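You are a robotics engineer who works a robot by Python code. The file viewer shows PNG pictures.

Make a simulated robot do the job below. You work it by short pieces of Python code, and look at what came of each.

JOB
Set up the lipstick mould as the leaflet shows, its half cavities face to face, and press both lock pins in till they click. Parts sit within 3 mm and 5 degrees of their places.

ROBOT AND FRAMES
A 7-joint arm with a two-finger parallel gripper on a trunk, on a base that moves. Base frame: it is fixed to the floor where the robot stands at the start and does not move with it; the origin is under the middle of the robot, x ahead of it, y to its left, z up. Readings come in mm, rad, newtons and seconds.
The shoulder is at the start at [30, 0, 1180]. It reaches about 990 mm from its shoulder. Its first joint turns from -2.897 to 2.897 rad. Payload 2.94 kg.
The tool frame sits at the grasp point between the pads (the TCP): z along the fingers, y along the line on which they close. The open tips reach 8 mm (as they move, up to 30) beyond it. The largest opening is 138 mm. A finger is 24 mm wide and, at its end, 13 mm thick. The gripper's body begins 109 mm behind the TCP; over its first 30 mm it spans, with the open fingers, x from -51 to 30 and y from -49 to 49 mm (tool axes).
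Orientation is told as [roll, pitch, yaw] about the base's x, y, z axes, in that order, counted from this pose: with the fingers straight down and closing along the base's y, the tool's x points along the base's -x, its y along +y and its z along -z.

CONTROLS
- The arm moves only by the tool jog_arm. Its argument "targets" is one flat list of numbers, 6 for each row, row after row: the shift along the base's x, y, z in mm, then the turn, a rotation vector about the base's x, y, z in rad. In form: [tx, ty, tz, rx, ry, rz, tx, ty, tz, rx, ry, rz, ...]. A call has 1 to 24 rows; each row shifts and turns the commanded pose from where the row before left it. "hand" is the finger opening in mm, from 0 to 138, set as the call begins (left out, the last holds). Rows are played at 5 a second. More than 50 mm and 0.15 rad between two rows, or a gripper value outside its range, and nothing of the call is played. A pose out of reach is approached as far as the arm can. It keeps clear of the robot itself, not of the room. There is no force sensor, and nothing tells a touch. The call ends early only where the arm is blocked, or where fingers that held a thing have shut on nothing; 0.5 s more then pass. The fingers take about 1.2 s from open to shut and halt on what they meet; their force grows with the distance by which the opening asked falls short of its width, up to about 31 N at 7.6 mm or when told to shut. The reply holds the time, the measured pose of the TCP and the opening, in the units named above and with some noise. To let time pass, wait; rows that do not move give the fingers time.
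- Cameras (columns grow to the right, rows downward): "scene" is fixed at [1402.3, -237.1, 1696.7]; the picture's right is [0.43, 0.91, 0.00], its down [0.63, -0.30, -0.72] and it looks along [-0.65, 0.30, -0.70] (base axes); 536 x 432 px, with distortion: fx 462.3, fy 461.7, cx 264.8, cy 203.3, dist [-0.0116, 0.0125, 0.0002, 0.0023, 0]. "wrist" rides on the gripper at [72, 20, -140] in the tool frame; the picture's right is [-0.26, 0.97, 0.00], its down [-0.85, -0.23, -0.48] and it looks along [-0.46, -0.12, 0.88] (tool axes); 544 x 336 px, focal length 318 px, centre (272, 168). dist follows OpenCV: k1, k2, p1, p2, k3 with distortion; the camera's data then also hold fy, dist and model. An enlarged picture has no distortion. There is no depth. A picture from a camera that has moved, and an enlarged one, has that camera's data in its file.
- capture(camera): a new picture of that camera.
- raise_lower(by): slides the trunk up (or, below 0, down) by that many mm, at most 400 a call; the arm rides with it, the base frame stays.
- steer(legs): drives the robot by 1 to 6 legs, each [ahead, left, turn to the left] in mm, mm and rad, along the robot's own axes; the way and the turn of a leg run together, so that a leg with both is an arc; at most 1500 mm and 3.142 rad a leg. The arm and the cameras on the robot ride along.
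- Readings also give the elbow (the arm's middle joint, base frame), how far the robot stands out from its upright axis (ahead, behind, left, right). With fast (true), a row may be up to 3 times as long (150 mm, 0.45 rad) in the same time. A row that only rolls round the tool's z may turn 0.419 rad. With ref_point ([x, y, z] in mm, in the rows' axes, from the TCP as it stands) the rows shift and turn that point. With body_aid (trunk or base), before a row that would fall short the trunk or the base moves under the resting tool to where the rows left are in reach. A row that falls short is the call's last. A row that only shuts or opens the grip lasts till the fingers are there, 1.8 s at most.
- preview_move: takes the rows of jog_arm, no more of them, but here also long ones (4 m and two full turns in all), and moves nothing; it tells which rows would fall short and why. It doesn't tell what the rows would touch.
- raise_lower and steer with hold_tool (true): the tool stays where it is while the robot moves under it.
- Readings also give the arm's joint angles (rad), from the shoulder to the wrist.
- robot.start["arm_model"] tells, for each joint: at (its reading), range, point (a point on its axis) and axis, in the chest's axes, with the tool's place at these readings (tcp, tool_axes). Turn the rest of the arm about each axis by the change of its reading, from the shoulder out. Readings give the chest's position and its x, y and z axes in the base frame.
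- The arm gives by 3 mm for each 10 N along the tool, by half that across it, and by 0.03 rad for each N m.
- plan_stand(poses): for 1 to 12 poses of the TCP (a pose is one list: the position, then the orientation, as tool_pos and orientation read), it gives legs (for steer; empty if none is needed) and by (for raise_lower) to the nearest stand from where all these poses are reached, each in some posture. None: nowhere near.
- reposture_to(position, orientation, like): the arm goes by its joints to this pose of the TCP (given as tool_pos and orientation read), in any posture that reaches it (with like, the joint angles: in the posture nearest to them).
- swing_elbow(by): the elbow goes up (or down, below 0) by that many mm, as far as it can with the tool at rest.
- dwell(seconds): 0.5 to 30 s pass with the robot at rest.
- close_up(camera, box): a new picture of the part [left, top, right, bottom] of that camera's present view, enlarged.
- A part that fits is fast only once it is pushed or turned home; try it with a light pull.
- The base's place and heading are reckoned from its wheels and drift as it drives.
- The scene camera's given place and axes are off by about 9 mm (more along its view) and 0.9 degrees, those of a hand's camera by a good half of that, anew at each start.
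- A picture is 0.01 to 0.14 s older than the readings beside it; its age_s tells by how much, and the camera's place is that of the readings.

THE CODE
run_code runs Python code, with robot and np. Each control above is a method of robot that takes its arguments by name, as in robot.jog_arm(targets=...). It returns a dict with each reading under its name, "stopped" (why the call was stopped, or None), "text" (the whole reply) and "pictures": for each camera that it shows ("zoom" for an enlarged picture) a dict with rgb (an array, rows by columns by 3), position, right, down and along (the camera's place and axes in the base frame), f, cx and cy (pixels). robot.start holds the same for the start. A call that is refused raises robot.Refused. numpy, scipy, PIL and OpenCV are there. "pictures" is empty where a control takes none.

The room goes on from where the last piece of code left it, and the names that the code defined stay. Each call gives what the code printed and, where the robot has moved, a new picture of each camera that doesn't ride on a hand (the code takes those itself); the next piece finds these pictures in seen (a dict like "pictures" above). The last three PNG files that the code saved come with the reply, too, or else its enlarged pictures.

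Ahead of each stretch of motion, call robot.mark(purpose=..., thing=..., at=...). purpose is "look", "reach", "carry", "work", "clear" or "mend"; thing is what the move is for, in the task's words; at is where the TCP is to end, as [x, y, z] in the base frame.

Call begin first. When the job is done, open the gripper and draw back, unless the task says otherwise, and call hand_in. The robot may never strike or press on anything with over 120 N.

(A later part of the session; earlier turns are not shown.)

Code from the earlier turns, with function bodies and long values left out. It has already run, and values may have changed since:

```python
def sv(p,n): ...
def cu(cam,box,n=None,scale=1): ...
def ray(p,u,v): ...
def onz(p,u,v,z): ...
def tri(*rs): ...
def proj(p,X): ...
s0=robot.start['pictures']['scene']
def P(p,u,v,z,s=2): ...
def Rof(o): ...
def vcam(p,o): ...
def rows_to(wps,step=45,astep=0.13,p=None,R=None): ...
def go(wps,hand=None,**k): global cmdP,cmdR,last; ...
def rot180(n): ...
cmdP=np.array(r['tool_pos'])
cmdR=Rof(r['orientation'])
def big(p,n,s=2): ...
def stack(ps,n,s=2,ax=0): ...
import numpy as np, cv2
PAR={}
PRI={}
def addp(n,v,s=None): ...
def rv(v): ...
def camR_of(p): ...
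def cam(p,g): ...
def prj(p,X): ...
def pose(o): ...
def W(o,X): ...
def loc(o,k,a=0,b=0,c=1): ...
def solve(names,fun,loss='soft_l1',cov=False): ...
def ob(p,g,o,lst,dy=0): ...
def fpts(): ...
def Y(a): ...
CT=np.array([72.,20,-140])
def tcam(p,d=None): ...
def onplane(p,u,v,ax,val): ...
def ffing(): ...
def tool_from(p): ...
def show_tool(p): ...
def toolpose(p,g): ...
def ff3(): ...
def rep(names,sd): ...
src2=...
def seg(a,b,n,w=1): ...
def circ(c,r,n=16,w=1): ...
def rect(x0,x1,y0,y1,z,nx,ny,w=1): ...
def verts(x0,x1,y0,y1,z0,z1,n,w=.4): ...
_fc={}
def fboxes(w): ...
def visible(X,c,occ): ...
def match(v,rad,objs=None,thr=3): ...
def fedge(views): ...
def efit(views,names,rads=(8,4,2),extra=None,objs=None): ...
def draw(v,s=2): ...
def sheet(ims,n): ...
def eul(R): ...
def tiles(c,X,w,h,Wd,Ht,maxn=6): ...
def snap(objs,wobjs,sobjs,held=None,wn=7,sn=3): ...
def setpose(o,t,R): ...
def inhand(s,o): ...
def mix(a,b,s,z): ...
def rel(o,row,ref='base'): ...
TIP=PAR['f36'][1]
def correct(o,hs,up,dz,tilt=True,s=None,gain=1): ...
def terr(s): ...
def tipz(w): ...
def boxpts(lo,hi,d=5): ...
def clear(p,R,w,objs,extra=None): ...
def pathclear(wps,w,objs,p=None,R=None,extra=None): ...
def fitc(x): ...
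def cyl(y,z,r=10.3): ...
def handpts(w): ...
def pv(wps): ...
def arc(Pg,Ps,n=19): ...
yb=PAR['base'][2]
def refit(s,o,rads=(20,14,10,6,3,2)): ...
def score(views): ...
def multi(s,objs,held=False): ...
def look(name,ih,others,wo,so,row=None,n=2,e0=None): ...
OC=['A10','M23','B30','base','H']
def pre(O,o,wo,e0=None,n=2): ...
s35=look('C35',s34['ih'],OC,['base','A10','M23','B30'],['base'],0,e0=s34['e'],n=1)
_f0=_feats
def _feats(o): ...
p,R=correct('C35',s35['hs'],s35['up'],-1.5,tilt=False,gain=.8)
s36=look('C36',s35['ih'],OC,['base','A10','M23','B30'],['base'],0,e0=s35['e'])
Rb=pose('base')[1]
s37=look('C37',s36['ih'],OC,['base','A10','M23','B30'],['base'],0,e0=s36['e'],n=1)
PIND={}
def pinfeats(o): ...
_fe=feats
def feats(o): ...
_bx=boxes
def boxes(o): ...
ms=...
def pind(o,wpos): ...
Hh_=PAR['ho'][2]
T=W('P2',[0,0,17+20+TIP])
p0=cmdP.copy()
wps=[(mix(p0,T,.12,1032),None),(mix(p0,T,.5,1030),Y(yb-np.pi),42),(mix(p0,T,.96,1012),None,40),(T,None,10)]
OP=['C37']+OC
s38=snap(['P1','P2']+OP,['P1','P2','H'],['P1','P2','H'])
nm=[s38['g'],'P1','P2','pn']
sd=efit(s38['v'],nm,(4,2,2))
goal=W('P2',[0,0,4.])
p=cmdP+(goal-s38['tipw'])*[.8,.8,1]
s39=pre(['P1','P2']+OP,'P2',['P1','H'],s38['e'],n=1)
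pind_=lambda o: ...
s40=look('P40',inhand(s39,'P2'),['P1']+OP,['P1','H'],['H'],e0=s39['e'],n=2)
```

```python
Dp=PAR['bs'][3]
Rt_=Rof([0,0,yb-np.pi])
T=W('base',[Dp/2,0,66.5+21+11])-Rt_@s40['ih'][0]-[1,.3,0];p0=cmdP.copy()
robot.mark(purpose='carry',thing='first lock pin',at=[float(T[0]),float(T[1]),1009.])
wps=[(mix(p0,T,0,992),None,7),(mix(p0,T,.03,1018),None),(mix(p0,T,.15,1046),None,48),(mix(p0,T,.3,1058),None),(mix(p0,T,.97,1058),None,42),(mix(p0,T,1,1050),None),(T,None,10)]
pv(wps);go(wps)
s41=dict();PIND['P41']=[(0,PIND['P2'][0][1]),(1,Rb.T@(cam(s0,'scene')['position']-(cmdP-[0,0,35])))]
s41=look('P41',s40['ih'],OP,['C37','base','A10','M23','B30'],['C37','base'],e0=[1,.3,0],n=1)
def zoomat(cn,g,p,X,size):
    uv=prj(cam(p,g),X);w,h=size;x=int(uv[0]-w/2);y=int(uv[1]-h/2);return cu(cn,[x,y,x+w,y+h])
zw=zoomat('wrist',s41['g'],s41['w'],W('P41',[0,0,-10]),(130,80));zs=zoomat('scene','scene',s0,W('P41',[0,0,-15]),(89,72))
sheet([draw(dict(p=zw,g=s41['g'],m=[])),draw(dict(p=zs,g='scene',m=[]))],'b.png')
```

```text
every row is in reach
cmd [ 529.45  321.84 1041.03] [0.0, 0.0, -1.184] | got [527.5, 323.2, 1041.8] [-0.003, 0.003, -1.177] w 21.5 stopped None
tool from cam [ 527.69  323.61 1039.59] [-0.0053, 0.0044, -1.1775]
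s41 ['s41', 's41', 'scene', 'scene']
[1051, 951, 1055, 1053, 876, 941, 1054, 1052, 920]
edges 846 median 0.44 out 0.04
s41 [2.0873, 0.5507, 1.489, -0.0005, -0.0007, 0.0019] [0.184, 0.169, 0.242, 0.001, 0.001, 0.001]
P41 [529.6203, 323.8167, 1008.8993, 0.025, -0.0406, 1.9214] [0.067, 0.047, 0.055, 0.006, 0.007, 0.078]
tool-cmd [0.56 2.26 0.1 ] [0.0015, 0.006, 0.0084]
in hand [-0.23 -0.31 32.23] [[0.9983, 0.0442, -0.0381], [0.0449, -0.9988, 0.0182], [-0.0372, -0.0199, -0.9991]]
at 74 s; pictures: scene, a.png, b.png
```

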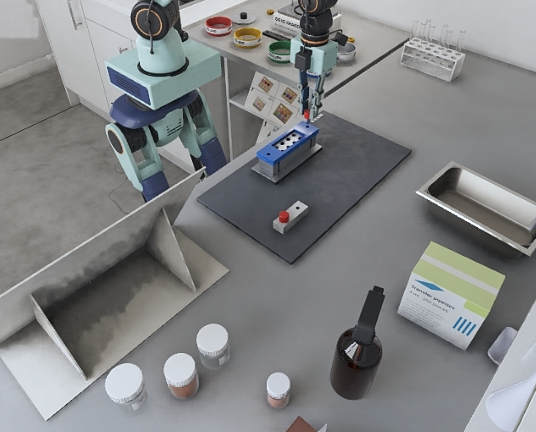

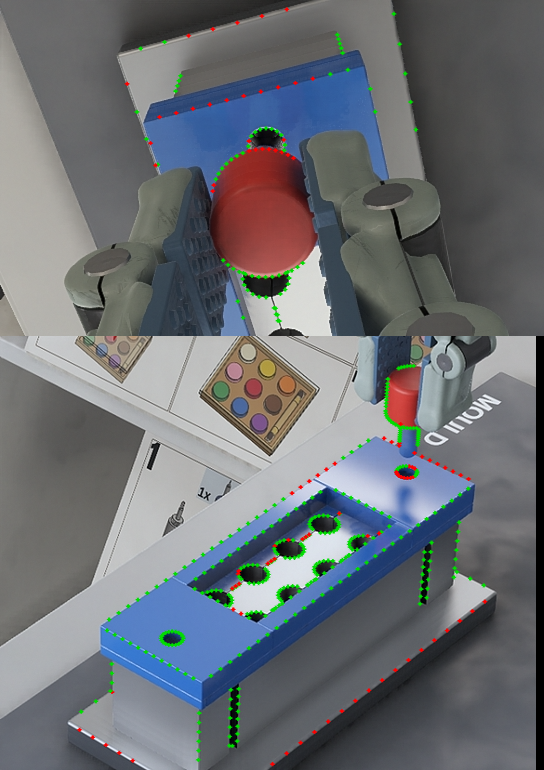

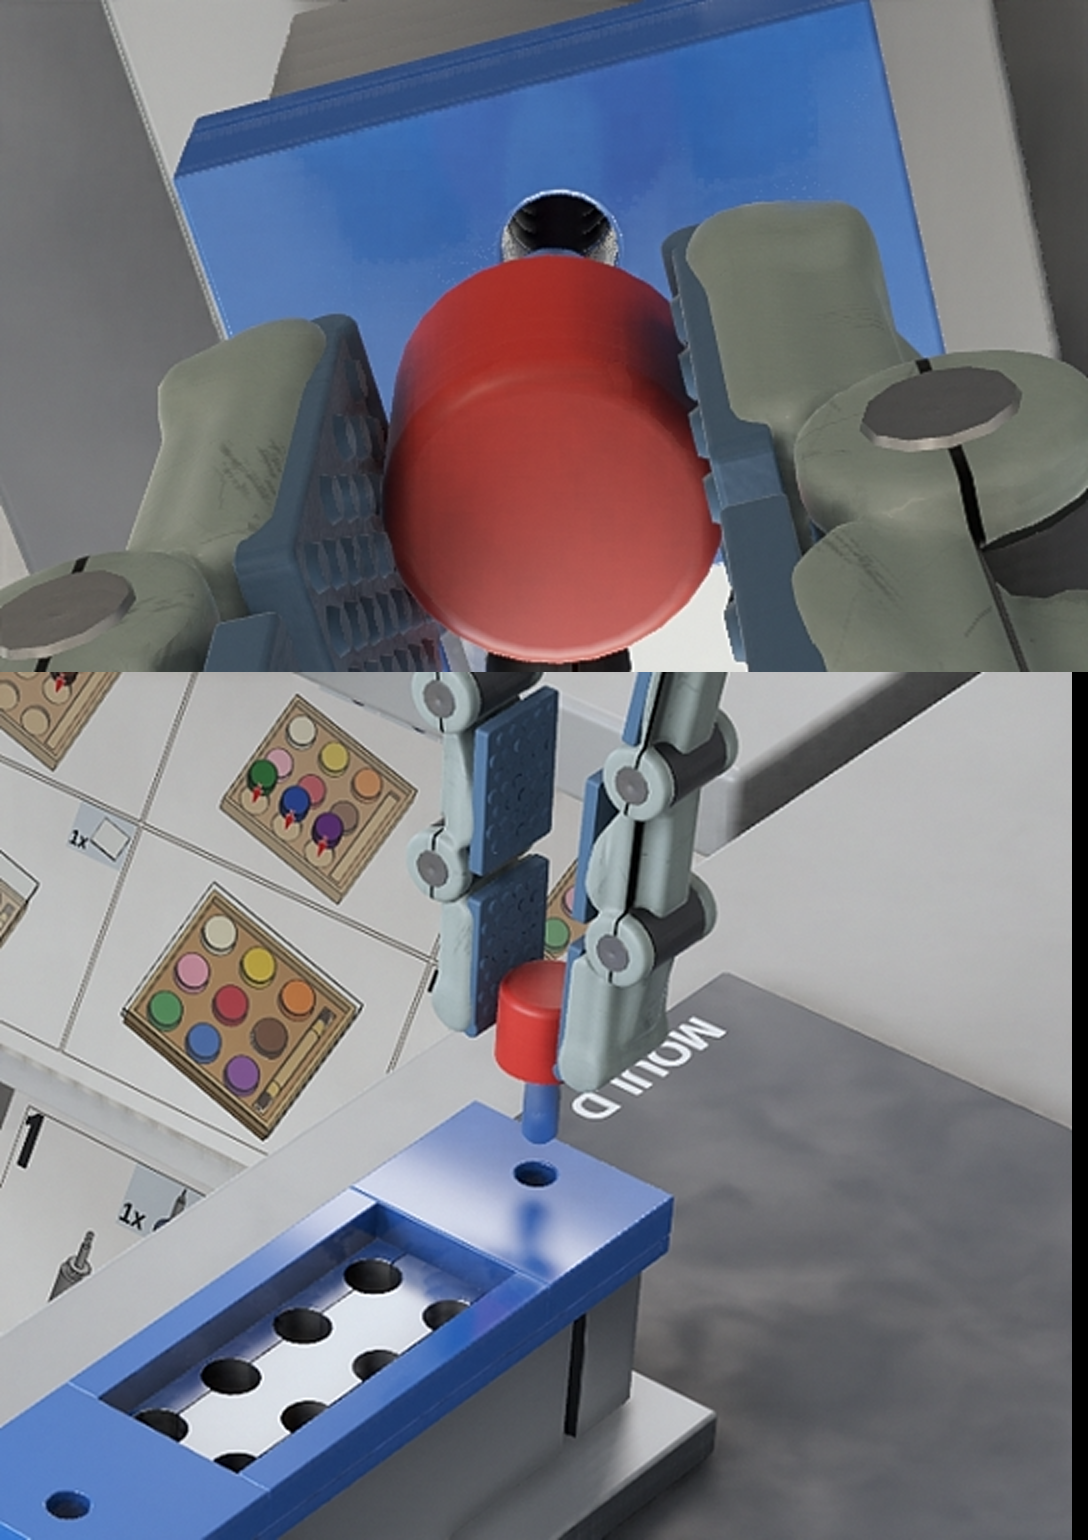

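```python
tl=s41['v'][0]['tool'];Ov=s41['v'][0]['objs']
s41['v']+=[dict(p=zw,g=s41['g'],objs=Ov,tool=tl),dict(p=zs,g='scene',objs=Ov,tool=tl)]
addp('C37',np.r_[W('base',[.3,0,51.8]),0,0,yb],[2,2,2,.004,.003,.02])
nm=[s41['g'],'C37'];sd=efit(s41['v'],nm,(7,4,2,2),objs=OP);rep(nm,sd);rel('C37',0)
t,R=toolpose(s41['w'],s41['g']);setpose('P41',t+R@s40['ih'][0],R@s40['ih'][1]);PRI['P41']=(PAR['P41'].copy(),np.array([1,1,1,.02,.02,1e-4]))
nm=[s41['g'],'C37','P41','pn'];sd=efit(s41['v'],nm,(6,4,2,2));rep(nm,sd);rel('C37',0);print(inhand(s41,'P41'),s40['ih'])
def prel(o,a_):
    t,R=pose('base');h=np.array([a_*Dp/2,0,0])
    tip=(W(o,[0,0,-19])-t)@R-h;hd=(W(o,[0,0,0])-t)@R-h;ch=(W('C37',[a_*Dp/2,0,PAR['co'][2]])-t)@R-h
    print('rel post hole: pin tip',tip,'head',hd,'frame hole',ch);return tip,hd,ch
prel('P41',1);s41['e']=terr(s41)
sheet([draw(s41['v'][-2]),draw(s41['v'][-1],4)[500:1250,600:1688]],'a.png')
```

```text
edges 1105 median 0.42 out 0.02
s41 [2.0597, 0.185, 1.3692, -0.0, -0.0005, 0.0026] [0.226, 0.211, 0.255, 0.001, 0.001, 0.001]
C37 [559.7787, 251.004, 964.4228, -0.0038, -0.0017, 1.9575] [0.06, 0.044, 0.053, 0.001, 0.0, 0.0]
holes rel dowels (x,y,z over mat) [[0.35, -0.13, 51.86], [0.35, -0.14, 52.05]] up [-0.0017, 0.0038, 1.0] yaw err -0.0001
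edges 1272 median 0.42 out 0.02
s41 [2.0147, 0.0107, 1.2822, 0.0004, -0.0007, 0.0027] [0.201, 0.194, 0.214, 0.001, 0.001, 0.001]
C37 [559.7996, 250.9828, 964.4449, -0.0038, -0.0016, 1.9577] [0.059, 0.043, 0.051, 0.001, 0.0, 0.0]
P41 [529.9269, 323.5621, 1008.9578, 0.0015, -0.0002, 1.9471] [0.072, 0.044, 0.111, 0.003, 0.005, 0.0]
pn [10.9434, 18.0613, 0.9305, 3.9869, 20.001, 2.5] [0.032, 0.203, 0.176, 0.03, 1.0, 1.0]
holes rel dowels (x,y,z over mat) [[0.32, -0.15, 51.89], [0.32, -0.14, 52.07]] up [-0.0016, 0.0038, 1.0] yaw err 0.0001
(array([-0.24,  0.02, 31.89]), array([[ 1.  ,  0.02,  0.  ],
       [ 0.02, -1.  , -0.  ],
       [ 0.  ,  0.  , -1.  ]])) (array([ 0.61,  0.19, 30.06]), array([[ 1.  ,  0.02,  0.  ],
       [ 0.02, -1.  ,  0.  ],
       [ 0.  , -0.  , -1.  ]]))
rel post hole: pin tip [ 0.91  0.17 77.49] head [ 0.9   0.14 96.49] frame hole [ 0.29 -0.08 66.59]
tool-cmd [ 0.55  1.86 -0.18] [0.0024, 0.0059, 0.0092]
at 74 s; pictures: a.png
```

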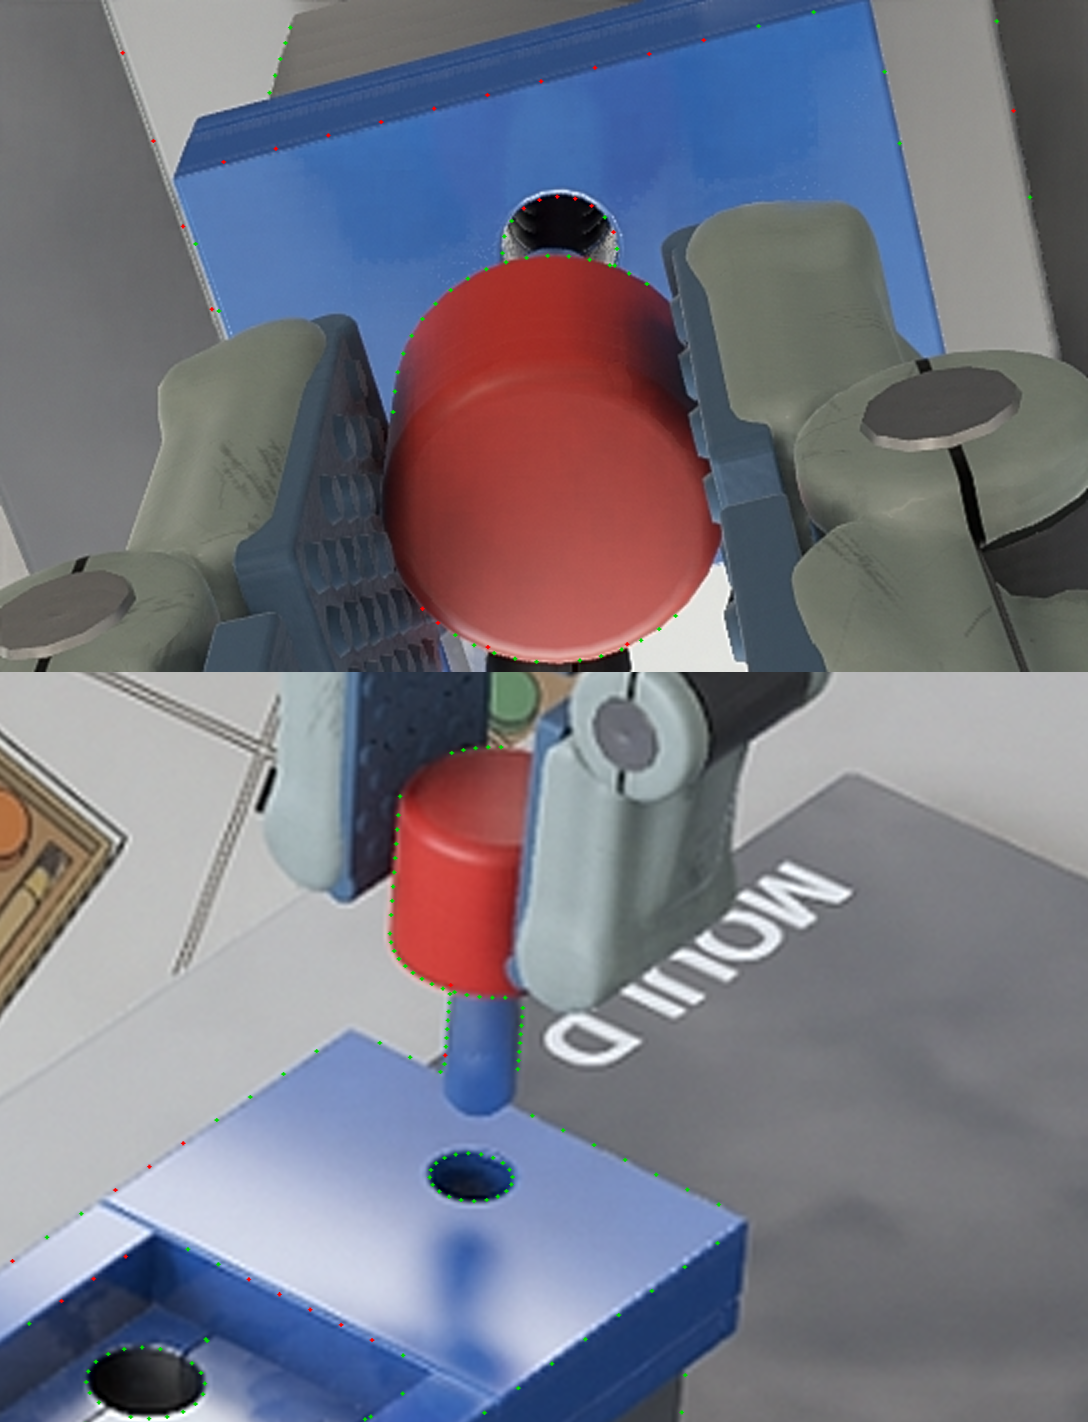

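```python
def plook(name,ih,others,a_,e0,n=4):
    PIND[name]=[(0,PIND['P2'][0][1]),(1,Rb.T@(cam(s0,'scene')['position']-(cmdP-[0,0,35])))]
    O=[name]+others
    s=snap(O,[name,'C37','base','A10','M23','B30'],[],held=(name,ih))
    d=cmdP+e0-toolpose(s['w'],s['g'])[0];d[2]*=.5;PAR[s['g']][:3]+=d;PAR[name][:3]+=d
    PRI[name]=(PAR[name].copy(),np.array([2,2,4,.02,.02,1e-4]))
    tl=s['v'][0]['tool'];zs=zoomat('scene','scene',s0,W(name,[0,0,-5]),(89,72));zw=zoomat('wrist',s['g'],s['w'],W(name,[0,0,-10]),(130,80))
    s['v']+=[dict(p=zw,g=s['g'],objs=O,tool=tl),dict(p=zs,g='scene',objs=O,tool=tl)]
    multi(s,[name],True);s['e']=terr(s);s['ih']=inhand(s,name);print('in hand',s['ih'][0]);s['r']=prel(name,a_)
    sheet([draw(s['v'][-2]),draw(s['v'][-1],4)[500:1250,530:1618]],'a.png');return s
tip,hd,ch=prel('P41',1)
p=cmdP+Rb@[-.65,-.2,-6]
go([(p,None,3.1),(p+[0,0,-10],None,3.4)])
s42=plook('P42',inhand(s41,'P41'),OP,1,s41['e'])
```

```text
rel post hole: pin tip [ 0.91  0.17 77.49] head [ 0.9   0.14 96.49] frame hole [ 0.29 -0.08 66.59]
cmd [ 529.88  321.31 1025.03] [0.0, 0.0, -1.184] | got [529.7, 322.0, 1025.7] [-0.004, 0.007, -1.175] w 21.5 stopped None
tool from cam [ 527.84  321.99 1024.75] [-0.0046, 0.0061, -1.1769]
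s42 ['s42', 's42']
[699, 701, 702, 702, 700, 699, 701, 702, 699]
tool-cmd [0.65 1.55 1.  ] [0.0038, 0.0057, 0.0077]
in hand [-0.14  0.03 31.91]
rel post hole: pin tip [ 0.41 -0.01 62.65] head [ 0.07 -0.07 81.64] frame hole [ 0.29 -0.08 66.59]
at 76 s; pictures: scene, a.png
```

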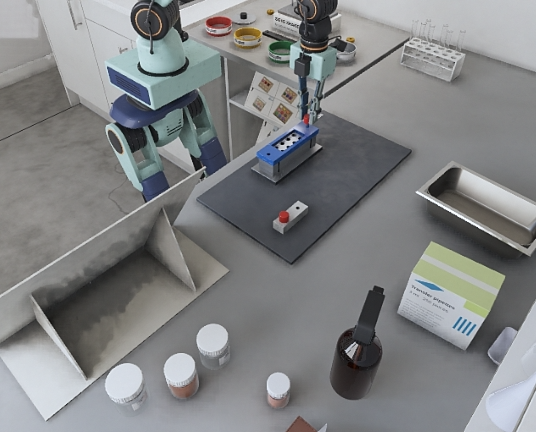

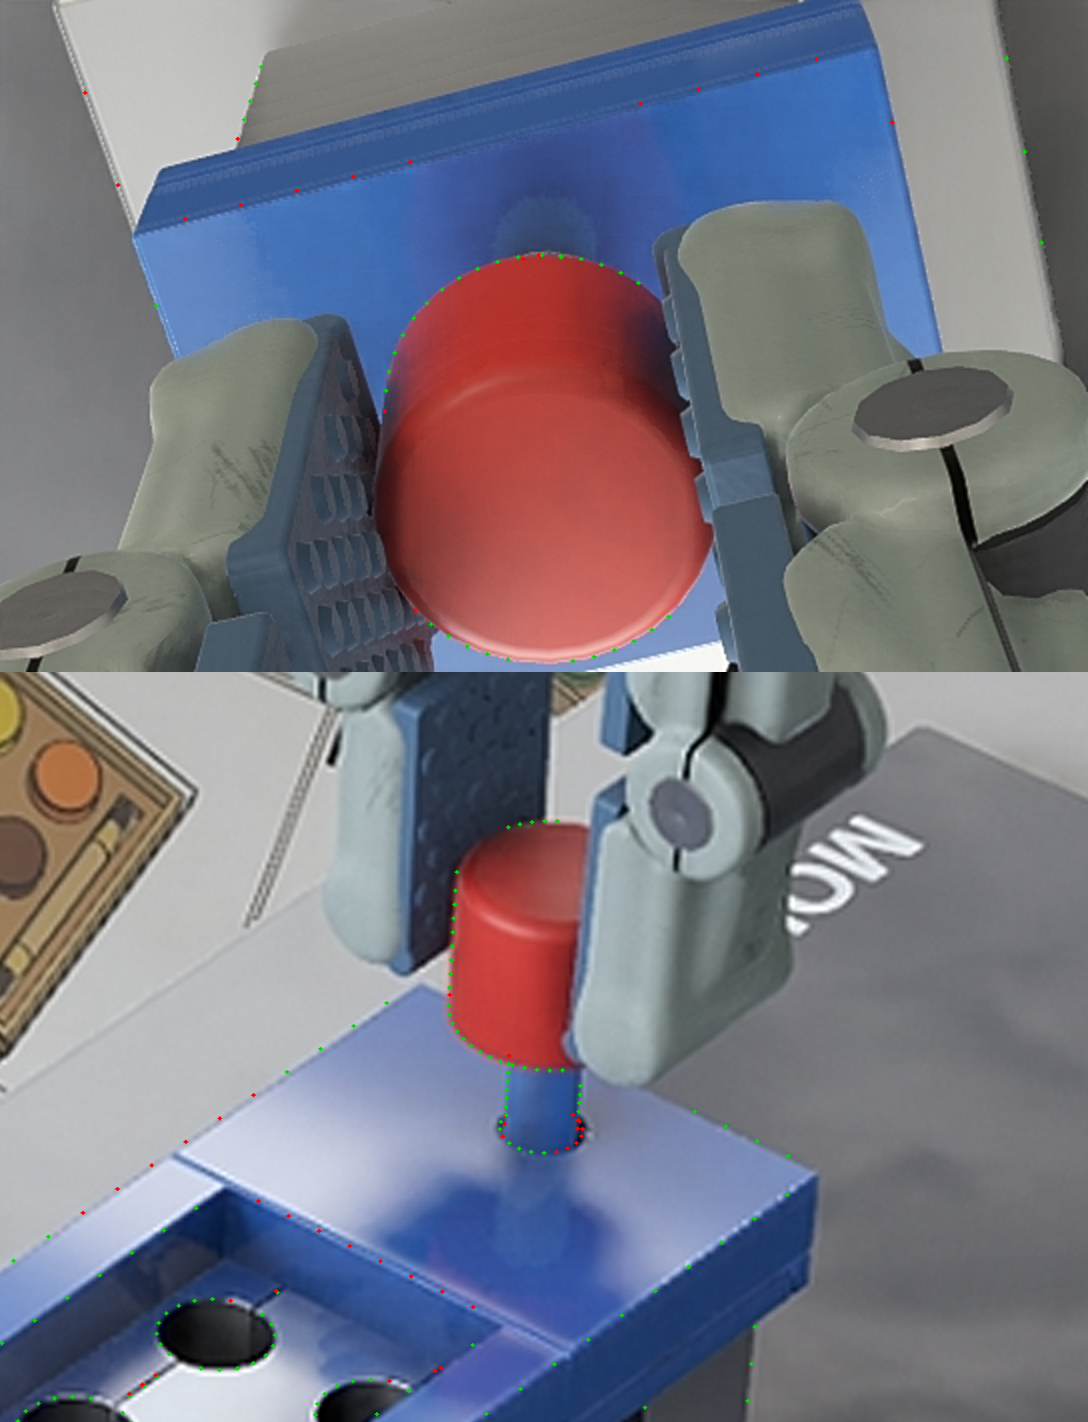

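```python
robot.mark(purpose='work',thing='first lock pin',at=(cmdP+[0,0,-20]).tolist())
zc42=cmdP[2]
go([(cmdP+[0,0,-20],None,2.9)])
s43=plook('P43',s42['ih'],OP,1,s42['e']+[0,0,5])
```

```text
cmd [ 529.88  321.31 1005.03] [0.0, 0.0, -1.184] | got [528.0, 321.5, 1010.7] [-0.004, 0.009, -1.176] w 21.5 stopped None
tool from cam [ 528.89  322.6  1010.06] [-0.004, 0.0044, -1.1758]
s43 ['s43', 's43']
[620, 619, 620, 620, 610, 619, 620, 620, 612]
tool-cmd [0.45 1.9  5.7 ] [0.0024, 0.0046, 0.0098]
in hand [-0.23 -0.11 32.4 ]
rel post hole: pin tip [ 0.92  0.21 46.87] head [ 0.32  0.11 65.86] frame hole [ 0.29 -0.08 66.59]
at 77 s; pictures: scene, a.png
```

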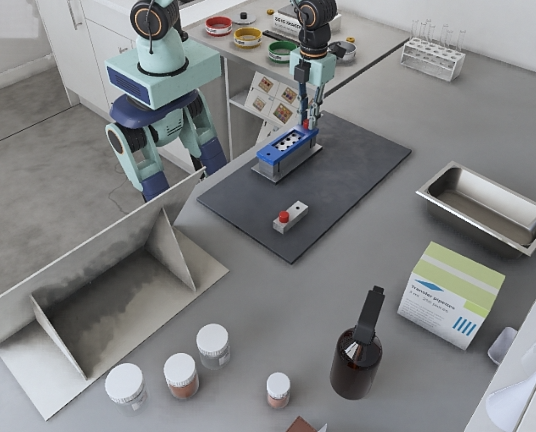

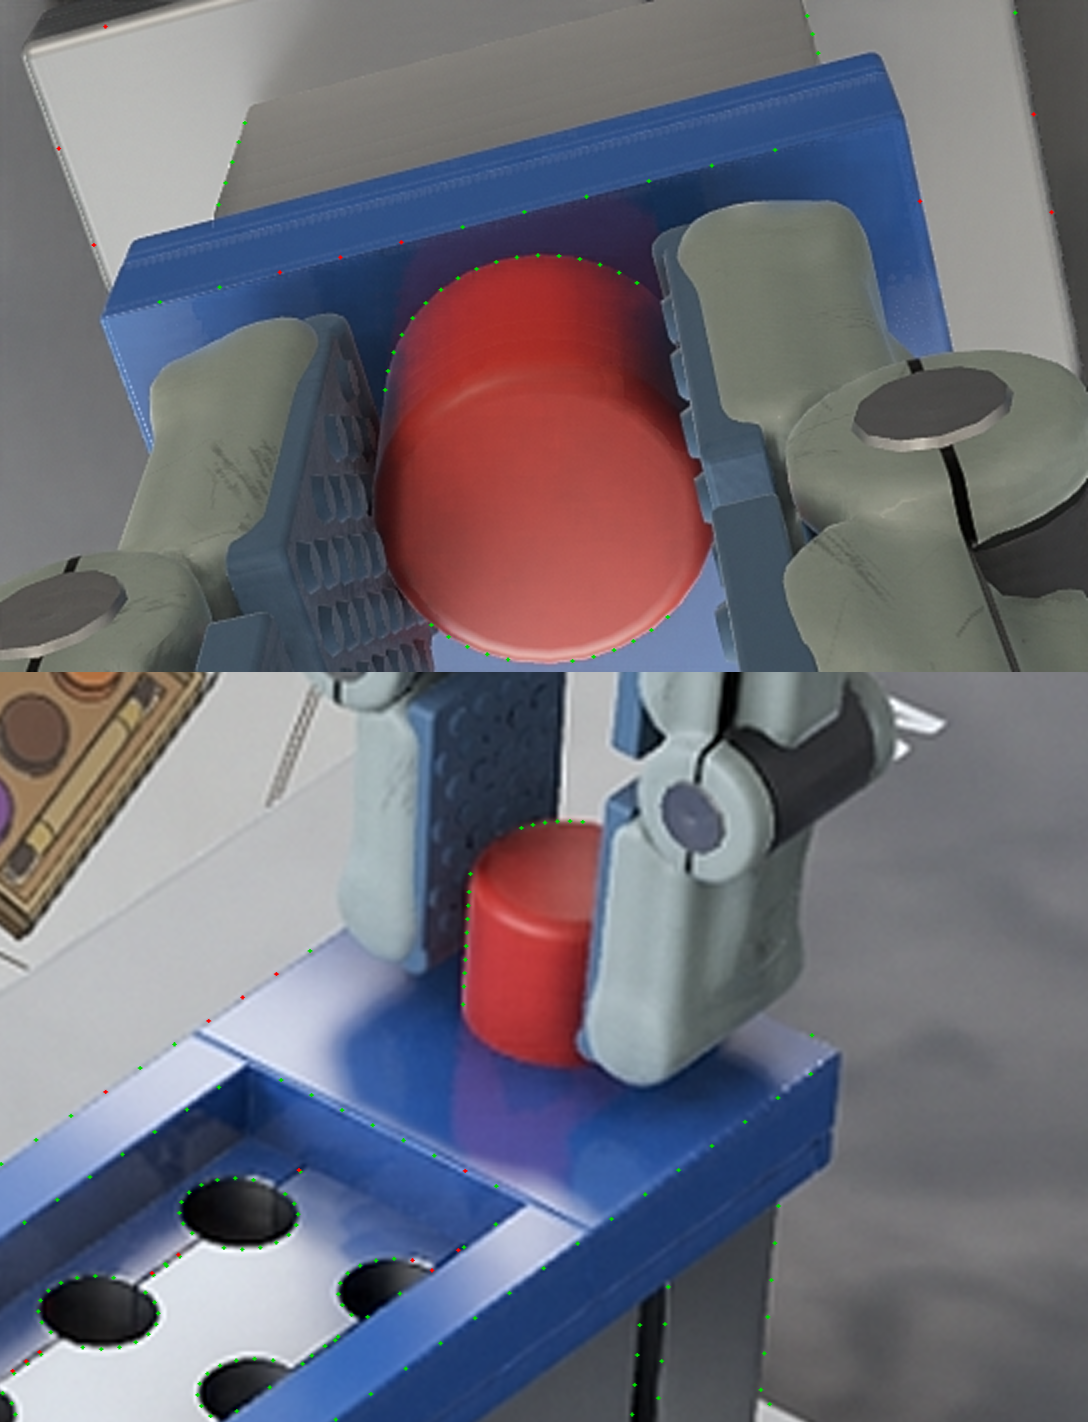

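```python
p0=cmdP.copy()
go([(p0+[0,0,-4.5],None,2.3)])
zA=zoomat('scene','scene',s0,W('P43',[0,0,-5]),(89,72))
go([(p0+[0,0,4.5],None,4.6),(p0+[0,0,7.8],None,1.7)])
zB=zoomat('scene','scene',s0,W('P43',[0,0,-5]),(89,72))
s44=plook('P44',s43['ih'],OP,1,s43['e']+[0,0,-7.5])
def shift(a,b,c,h=14):
    x,y=map(int,c);A=np.asarray(a['rgb'],np.float32);B=np.asarray(b['rgb'],np.float32)
    up=lambda z:cv2.resize(z,None,fx=8,fy=8,interpolation=cv2.INTER_CUBIC)
    m=cv2.matchTemplate(up(B[y-h-14:y+h+14,x-h-14:x+h+14]),up(A[y-h:y+h,x-h:x+h]),cv2.TM_CCOEFF_NORMED)
    _,v,_,l=cv2.minMaxLoc(m);return np.array(l)/8-14,round(v,3)
c_=cam(zA,'scene');print('px per mm z',prj(c_,W('P43',[0,0,1]))-prj(c_,W('P43',[0,0,0])))
print('pin',shift(zA,zB,prj(c_,W('P43',[-5,5,16]))),'frame',shift(zA,zB,prj(c_,W('C37',[91,-27,10]))))
```

```text
cmd [ 529.88  321.31 1000.53] [0.0, 0.0, -1.184] | got [527.9, 321.4, 1010.6] [-0.001, 0.004, -1.176] w 21.5 stopped None
cmd [ 529.88  321.31 1012.83] [0.0, 0.0, -1.184] | got [528.1, 321.6, 1010.7] [-0.006, 0.003, -1.177] w 21.5 stopped None
tool from cam [ 527.4   321.66 1009.58] [-0.0048, 0.0044, -1.1755]
s44 ['s44', 's44']
[615, 615, 605, 603, 612, 615, 612, 608, 604]
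tool-cmd [ 0.45  2.06 -1.92] [0.0015, 0.0052, 0.0096]
in hand [-0.3  -0.13 32.67]
rel post hole: pin tip [ 1.11  0.24 46.79] head [ 0.38  0.1  65.78] frame hole [ 0.29 -0.08 66.59]
px per mm z [ 0.11 -1.86]
pin (array([ 0.12, -0.12]), 0.997) frame (array([0., 0.]), 0.998)
at 79 s; pictures: scene, a.png
```

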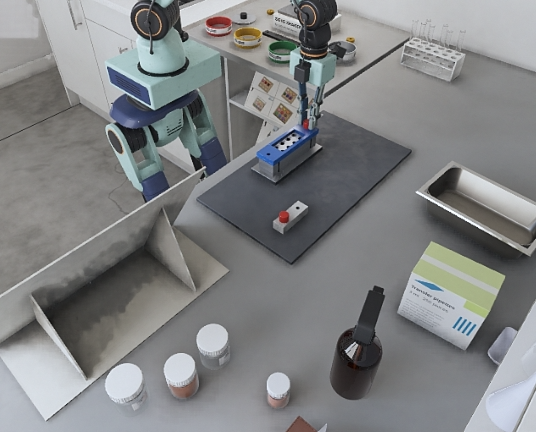

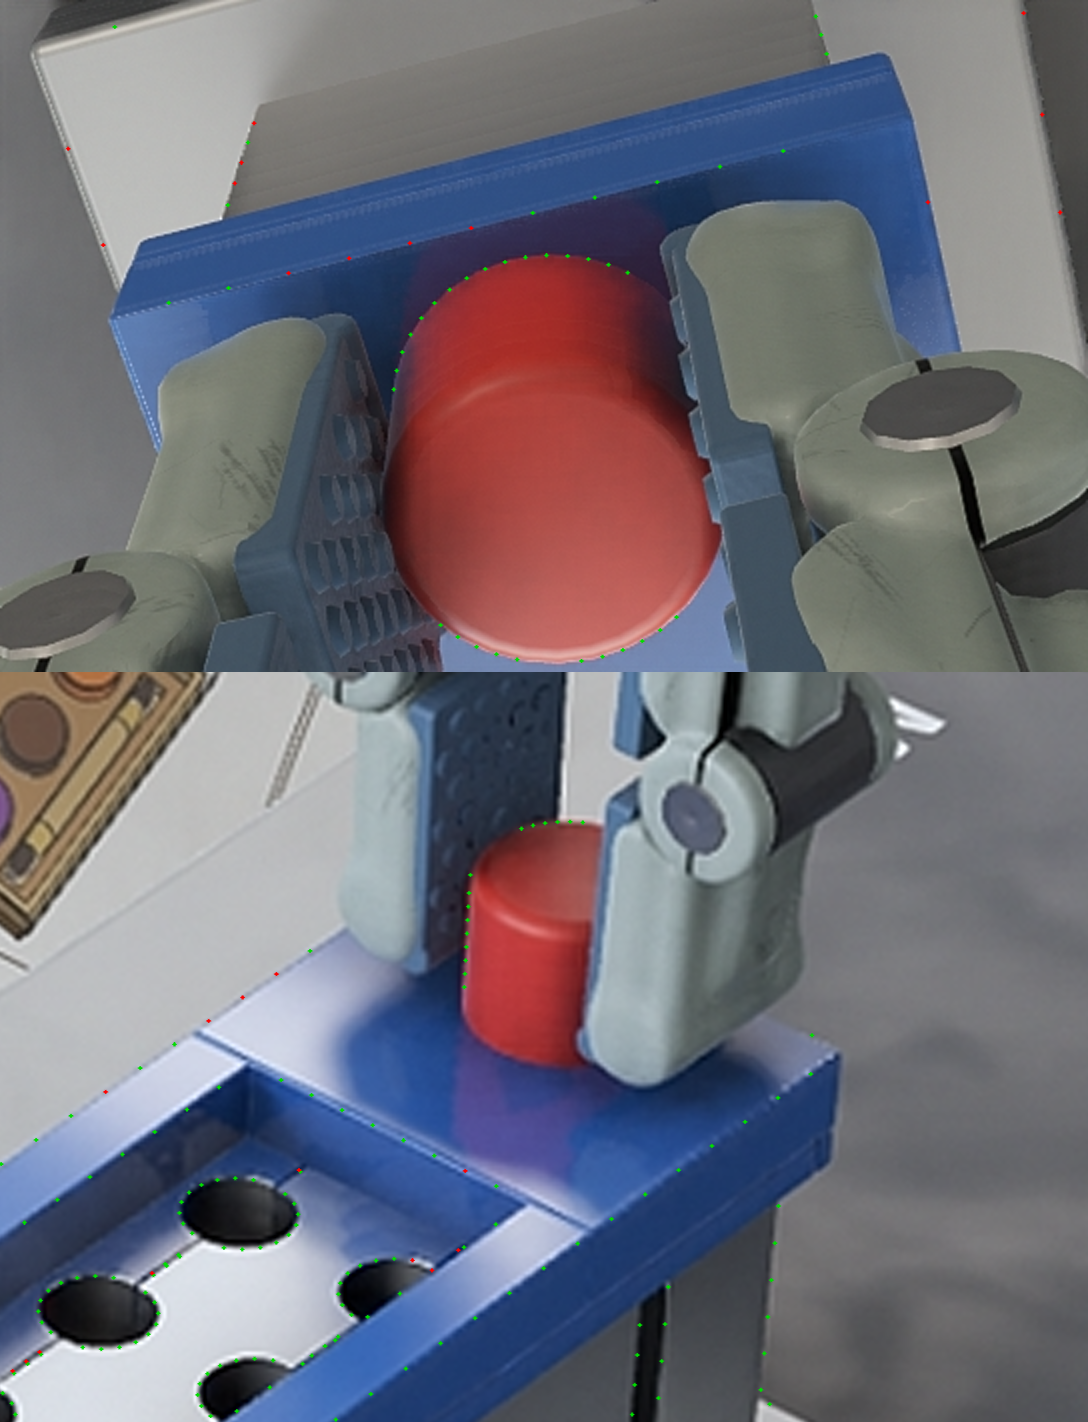

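```python
robot.mark(purpose='clear',thing='first lock pin',at=(cmdP+[0,0,28]).tolist())
go([(cmdP,None)],hand=48)
T=W('P1',[0,0,18+20+TIP])+[.4,1.5,0];p0=cmdP.copy()
robot.mark(purpose='reach',thing='second lock pin',at=(T-[0,0,33]).tolist())
wps=[(mix(p0,T,0,1038),None,13),(mix(p0,T,.08,1046),None),(mix(p0,T,.6,1034),None,42),(mix(p0,T,.97,1012),None,42),(T,None,10)]
pathclear(wps,48,OP+['P44']);pv(wps);go(wps)
pind('P1',cmdP+cmdR@CT)
OP2=OP+['P44']
s45=pre(['P1']+OP2,'P1',['H'],[-.4,-1.5,-.5],n=1)
```

```text
cmd [ 529.88  321.31 1012.83] [0.0, 0.0, -1.184] | got [529.6, 321.6, 1014.6] [-0.003, 0.001, -1.184] w 48.1 stopped None
{'mat': 59.0, 'C37': 12.6, 'A10': 22.9, 'M23': 25.7, 'B30': 23.0, 'base': 22.9, 'H': 38.6, 'P44': 14.2}
every row is in reach
cmd [765.59 130.97 997.58] [0.0, 0.0, -1.184] | got [765.5, 131.4, 996.0] [-0.005, 0.003, -1.183] w 48.1 stopped None
tool from cam [763.33 131.53 995.84] [-0.004, 0.002, -1.1837]
s45 ['s45', 's45', 'scene']
[251, 154, 249, 252, 242, 246, 249, 364, 246]
edges 232 median 0.43 out 0.0
s45 [1.255, -2.5446, 0.3225, 0.0003, 0.0003, 0.0001] [0.2, 0.199, 0.179, 0.001, 0.001, 0.001]
P1 [765.61, 129.3284, 933.2841, 0.0014, 0.0058, 1.9576] [0.047, 0.036, 0.065, 0.002, 0.003, 0.0]
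[-0.0042, 0.0024, -1.1836] [-0.03  1.26 36.56]
tool-cmd [-1.04 -1.95 -1.45] [0.0007, 0.0048, 0.0004]
at 82 s; pictures: scene, a.png
```

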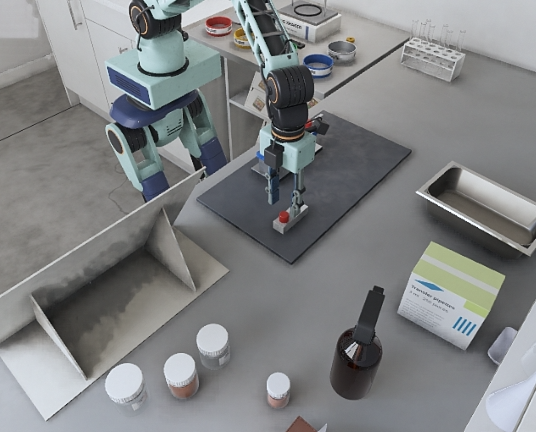

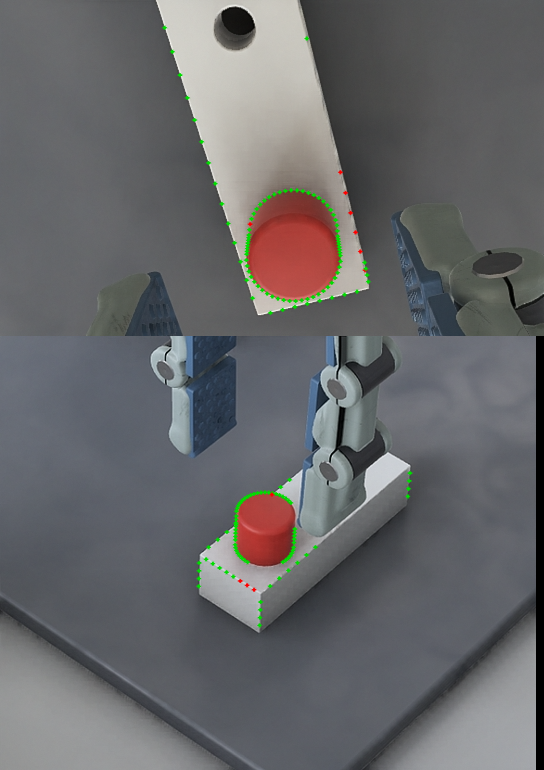

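```python
goal=W('P1',[0,0,4.5]);p=cmdP+(goal-s45['tipw'])*[.9,.9,1]
go([(p,None,7)])
pind('P1',cmdP+cmdR@CT)
s46=pre(['P1']+OP2,'P1',['H'],s45['e'],n=1)
assert abs(s46['tip'][1])<1.5 and abs(s46['tip'][0])<2.5 and s46['tip'][2]>1.5
go([(cmdP+(goal-s46['tipw'])*[.7,.7,.7],None)],hand=0)
PIND['P47']=PIND['P1']
s47=look('P47',inhand(s46,'P1'),OP2,['H'],['H'],e0=s46['e'],n=1)
```

```text
cmd [766.66 131.25 965.53] [0.0, 0.0, -1.184] | got [766.1, 133.8, 965.0] [-0.005, 0.003, -1.184] w 48.1 stopped None
tool from cam [764.59 132.84 965.16] [-0.0031, 0.0, -1.1805]
s46 ['s46', 's46', 'scene']
[177, 244, 180, 175, 175, 179, 177, 231, 179]
edges 188 median 0.62 out 0.01
s46 [1.0043, -2.2494, -0.1742, 0.0003, 0.0003, -0.0009] [0.171, 0.17, 0.165, 0.001, 0.001, 0.001]
P1 [765.7612, 129.2632, 933.2817, 0.0007, 0.0012, 1.9576] [0.052, 0.045, 0.072, 0.002, 0.003, 0.0]
[-0.0033, 0.0004, -1.1814] [ 1.37 -0.18  5.39]
tool-cmd [-1.16 -0.62 -0.56] [-0.0008, 0.0032, 0.0026]
cmd [766.8  130.38 964.91] [0.0, 0.0, -1.184] | got [767.1, 133.4, 964.9] [-0.005, 0.003, -1.184] w 21.6 stopped None
tool from cam [766.4  131.87 965.73] [-0.0009, 0.0012, -1.1848]
s47 ['s47', 's47', 'scene']
[123, 145, 139, 151, 108, 115, 109, 80, 127]
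edges 128 median 0.3 out 0.0
s47 [-0.9858, -1.9069, 0.0947, -0.0004, 0.0002, 0.0001] [0.176, 0.174, 0.212, 0.001, 0.001, 0.001]
P47 [765.2945, 129.5397, 934.0015, 0.007, -0.0363, 2.0014] [0.082, 0.074, 0.093, 0.007, 0.01, 0.078]
tool-cmd [-1.42 -0.47  0.95] [0.0003, 0.0016, -0.0007]
in hand [-0.34 -0.17 31.86] [[0.9984, -0.0446, -0.035], [-0.0444, -0.999, 0.0073], [-0.0353, -0.0057, -0.9994]]
at 84 s; pictures: scene, a.png
```

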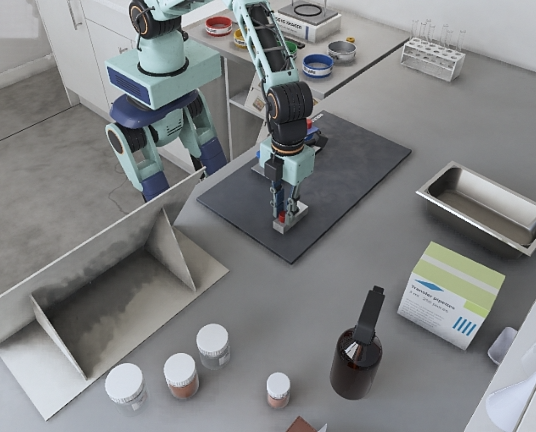

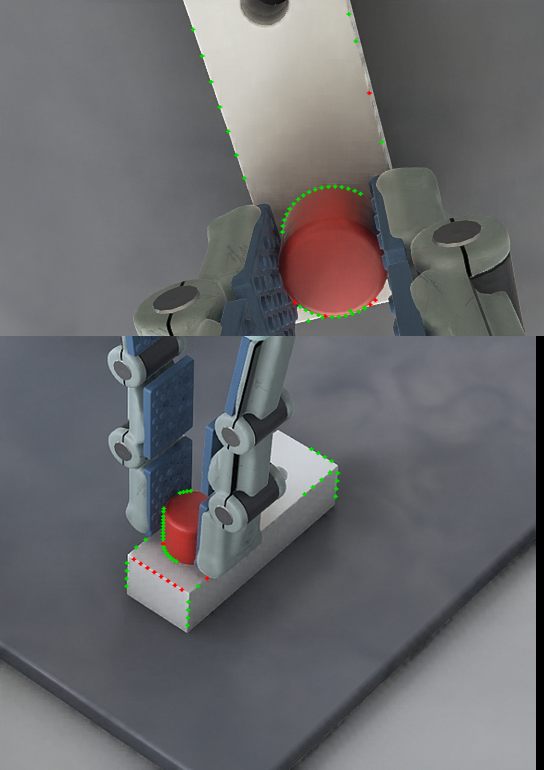

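```python
ih2=(np.array([-.3,-.1,31.7]),np.diag([1.,-1,-1]))
T=W('base',[-Dp/2,0,66.5+20+9])-Rt_@ih2[0]-[0,0,0];p0=cmdP.copy()
robot.mark(purpose='carry',thing='second lock pin',at=[float(T[0]),float(T[1]),1010.])
wps=[(mix(p0,T,0,992),None,7),(mix(p0,T,.04,1018),None),(mix(p0,T,.18,1044),None,48),(mix(p0,T,.36,1055),None),(mix(p0,T,.96,1055),None,42),(mix(p0,T,1,1048),None),(T,None,10)]
pv(wps);go(wps)
s48=plook('P48',ih2,OP2,-1,np.zeros(3))
```

```text
every row is in reach
cmd [ 589.15  178.8  1039.67] [0.0, 0.0, -1.184] | got [587.7, 179.5, 1040.4] [-0.005, 0.003, -1.184] w 21.6 stopped None
tool from cam [ 587.8   178.35 1038.68] [-0.0032, 0.0012, -1.1848]
s48 ['s48', 's48', 's48']
[983, 584, 983, 981, 970, 981, 979, 779, 983]
tool-cmd [-0.9   0.37  0.1 ] [-0.0002, 0.003, -0.0012]
in hand [-0.06  0.15 30.74]
rel post hole: pin tip [ 1.05  0.42 77.56] head [ 0.95  0.54 96.56] frame hole [ 0.29 -0.1  66.34]
at 87 s; pictures: scene, a.png
```

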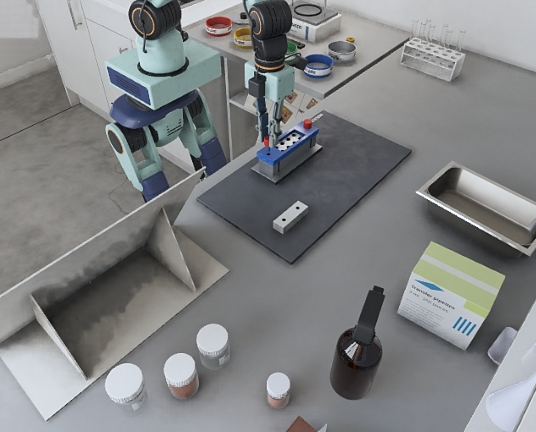

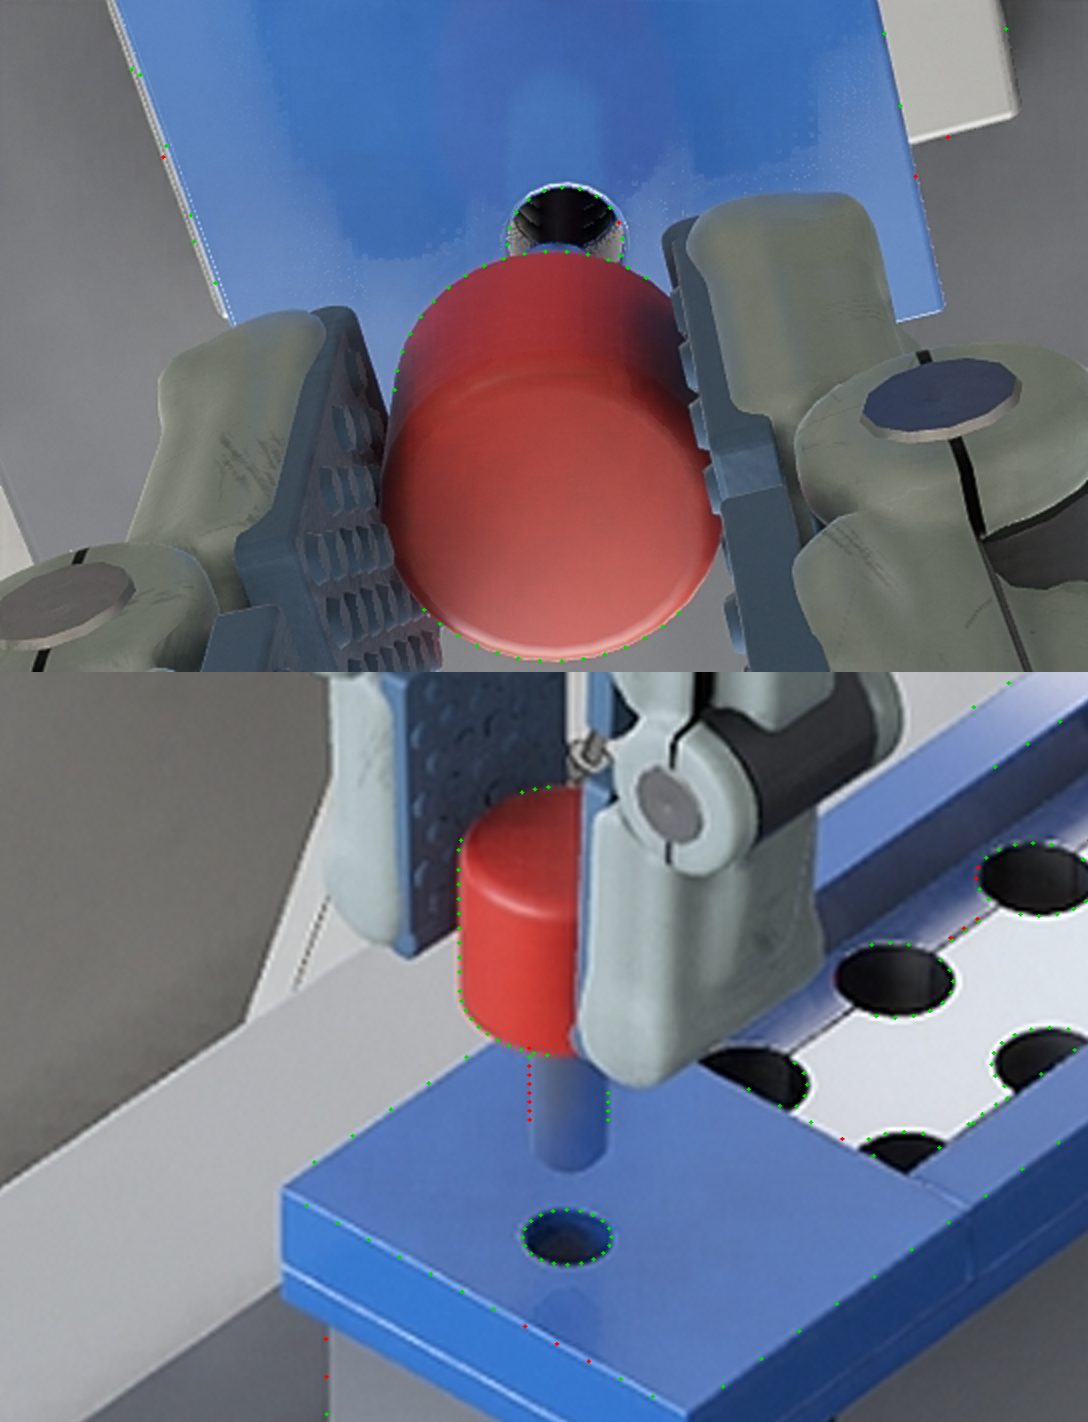

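```python
p=cmdP+Rb@[-.75,-.45,-6]
go([(p,None,3.1),(p+[0,0,-10],None,3.4)])
s49=plook('P49',s48['ih'],OP2,-1,s48['e'])
```

```text
cmd [ 589.85  178.28 1023.67] [0.0, 0.0, -1.184] | got [589.3, 178.3, 1024.5] [-0.004, 0.001, -1.184] w 21.6 stopped None
tool from cam [ 588.33  178.25 1025.28] [-0.0064, 0.0007, -1.1819]
s49 ['s49', 's49', 's49']
[866, 867, 852, 864, 864, 866, 866, 867, 861]
tool-cmd [-0.71  0.5   1.34] [-0.0016, 0.0048, 0.0005]
in hand [-0.15  0.07 30.95]
rel post hole: pin tip [ 0.22  0.11 62.59] head [ 0.14  0.01 81.59] frame hole [ 0.29 -0.1  66.34]
at 88 s; pictures: scene, a.png
```

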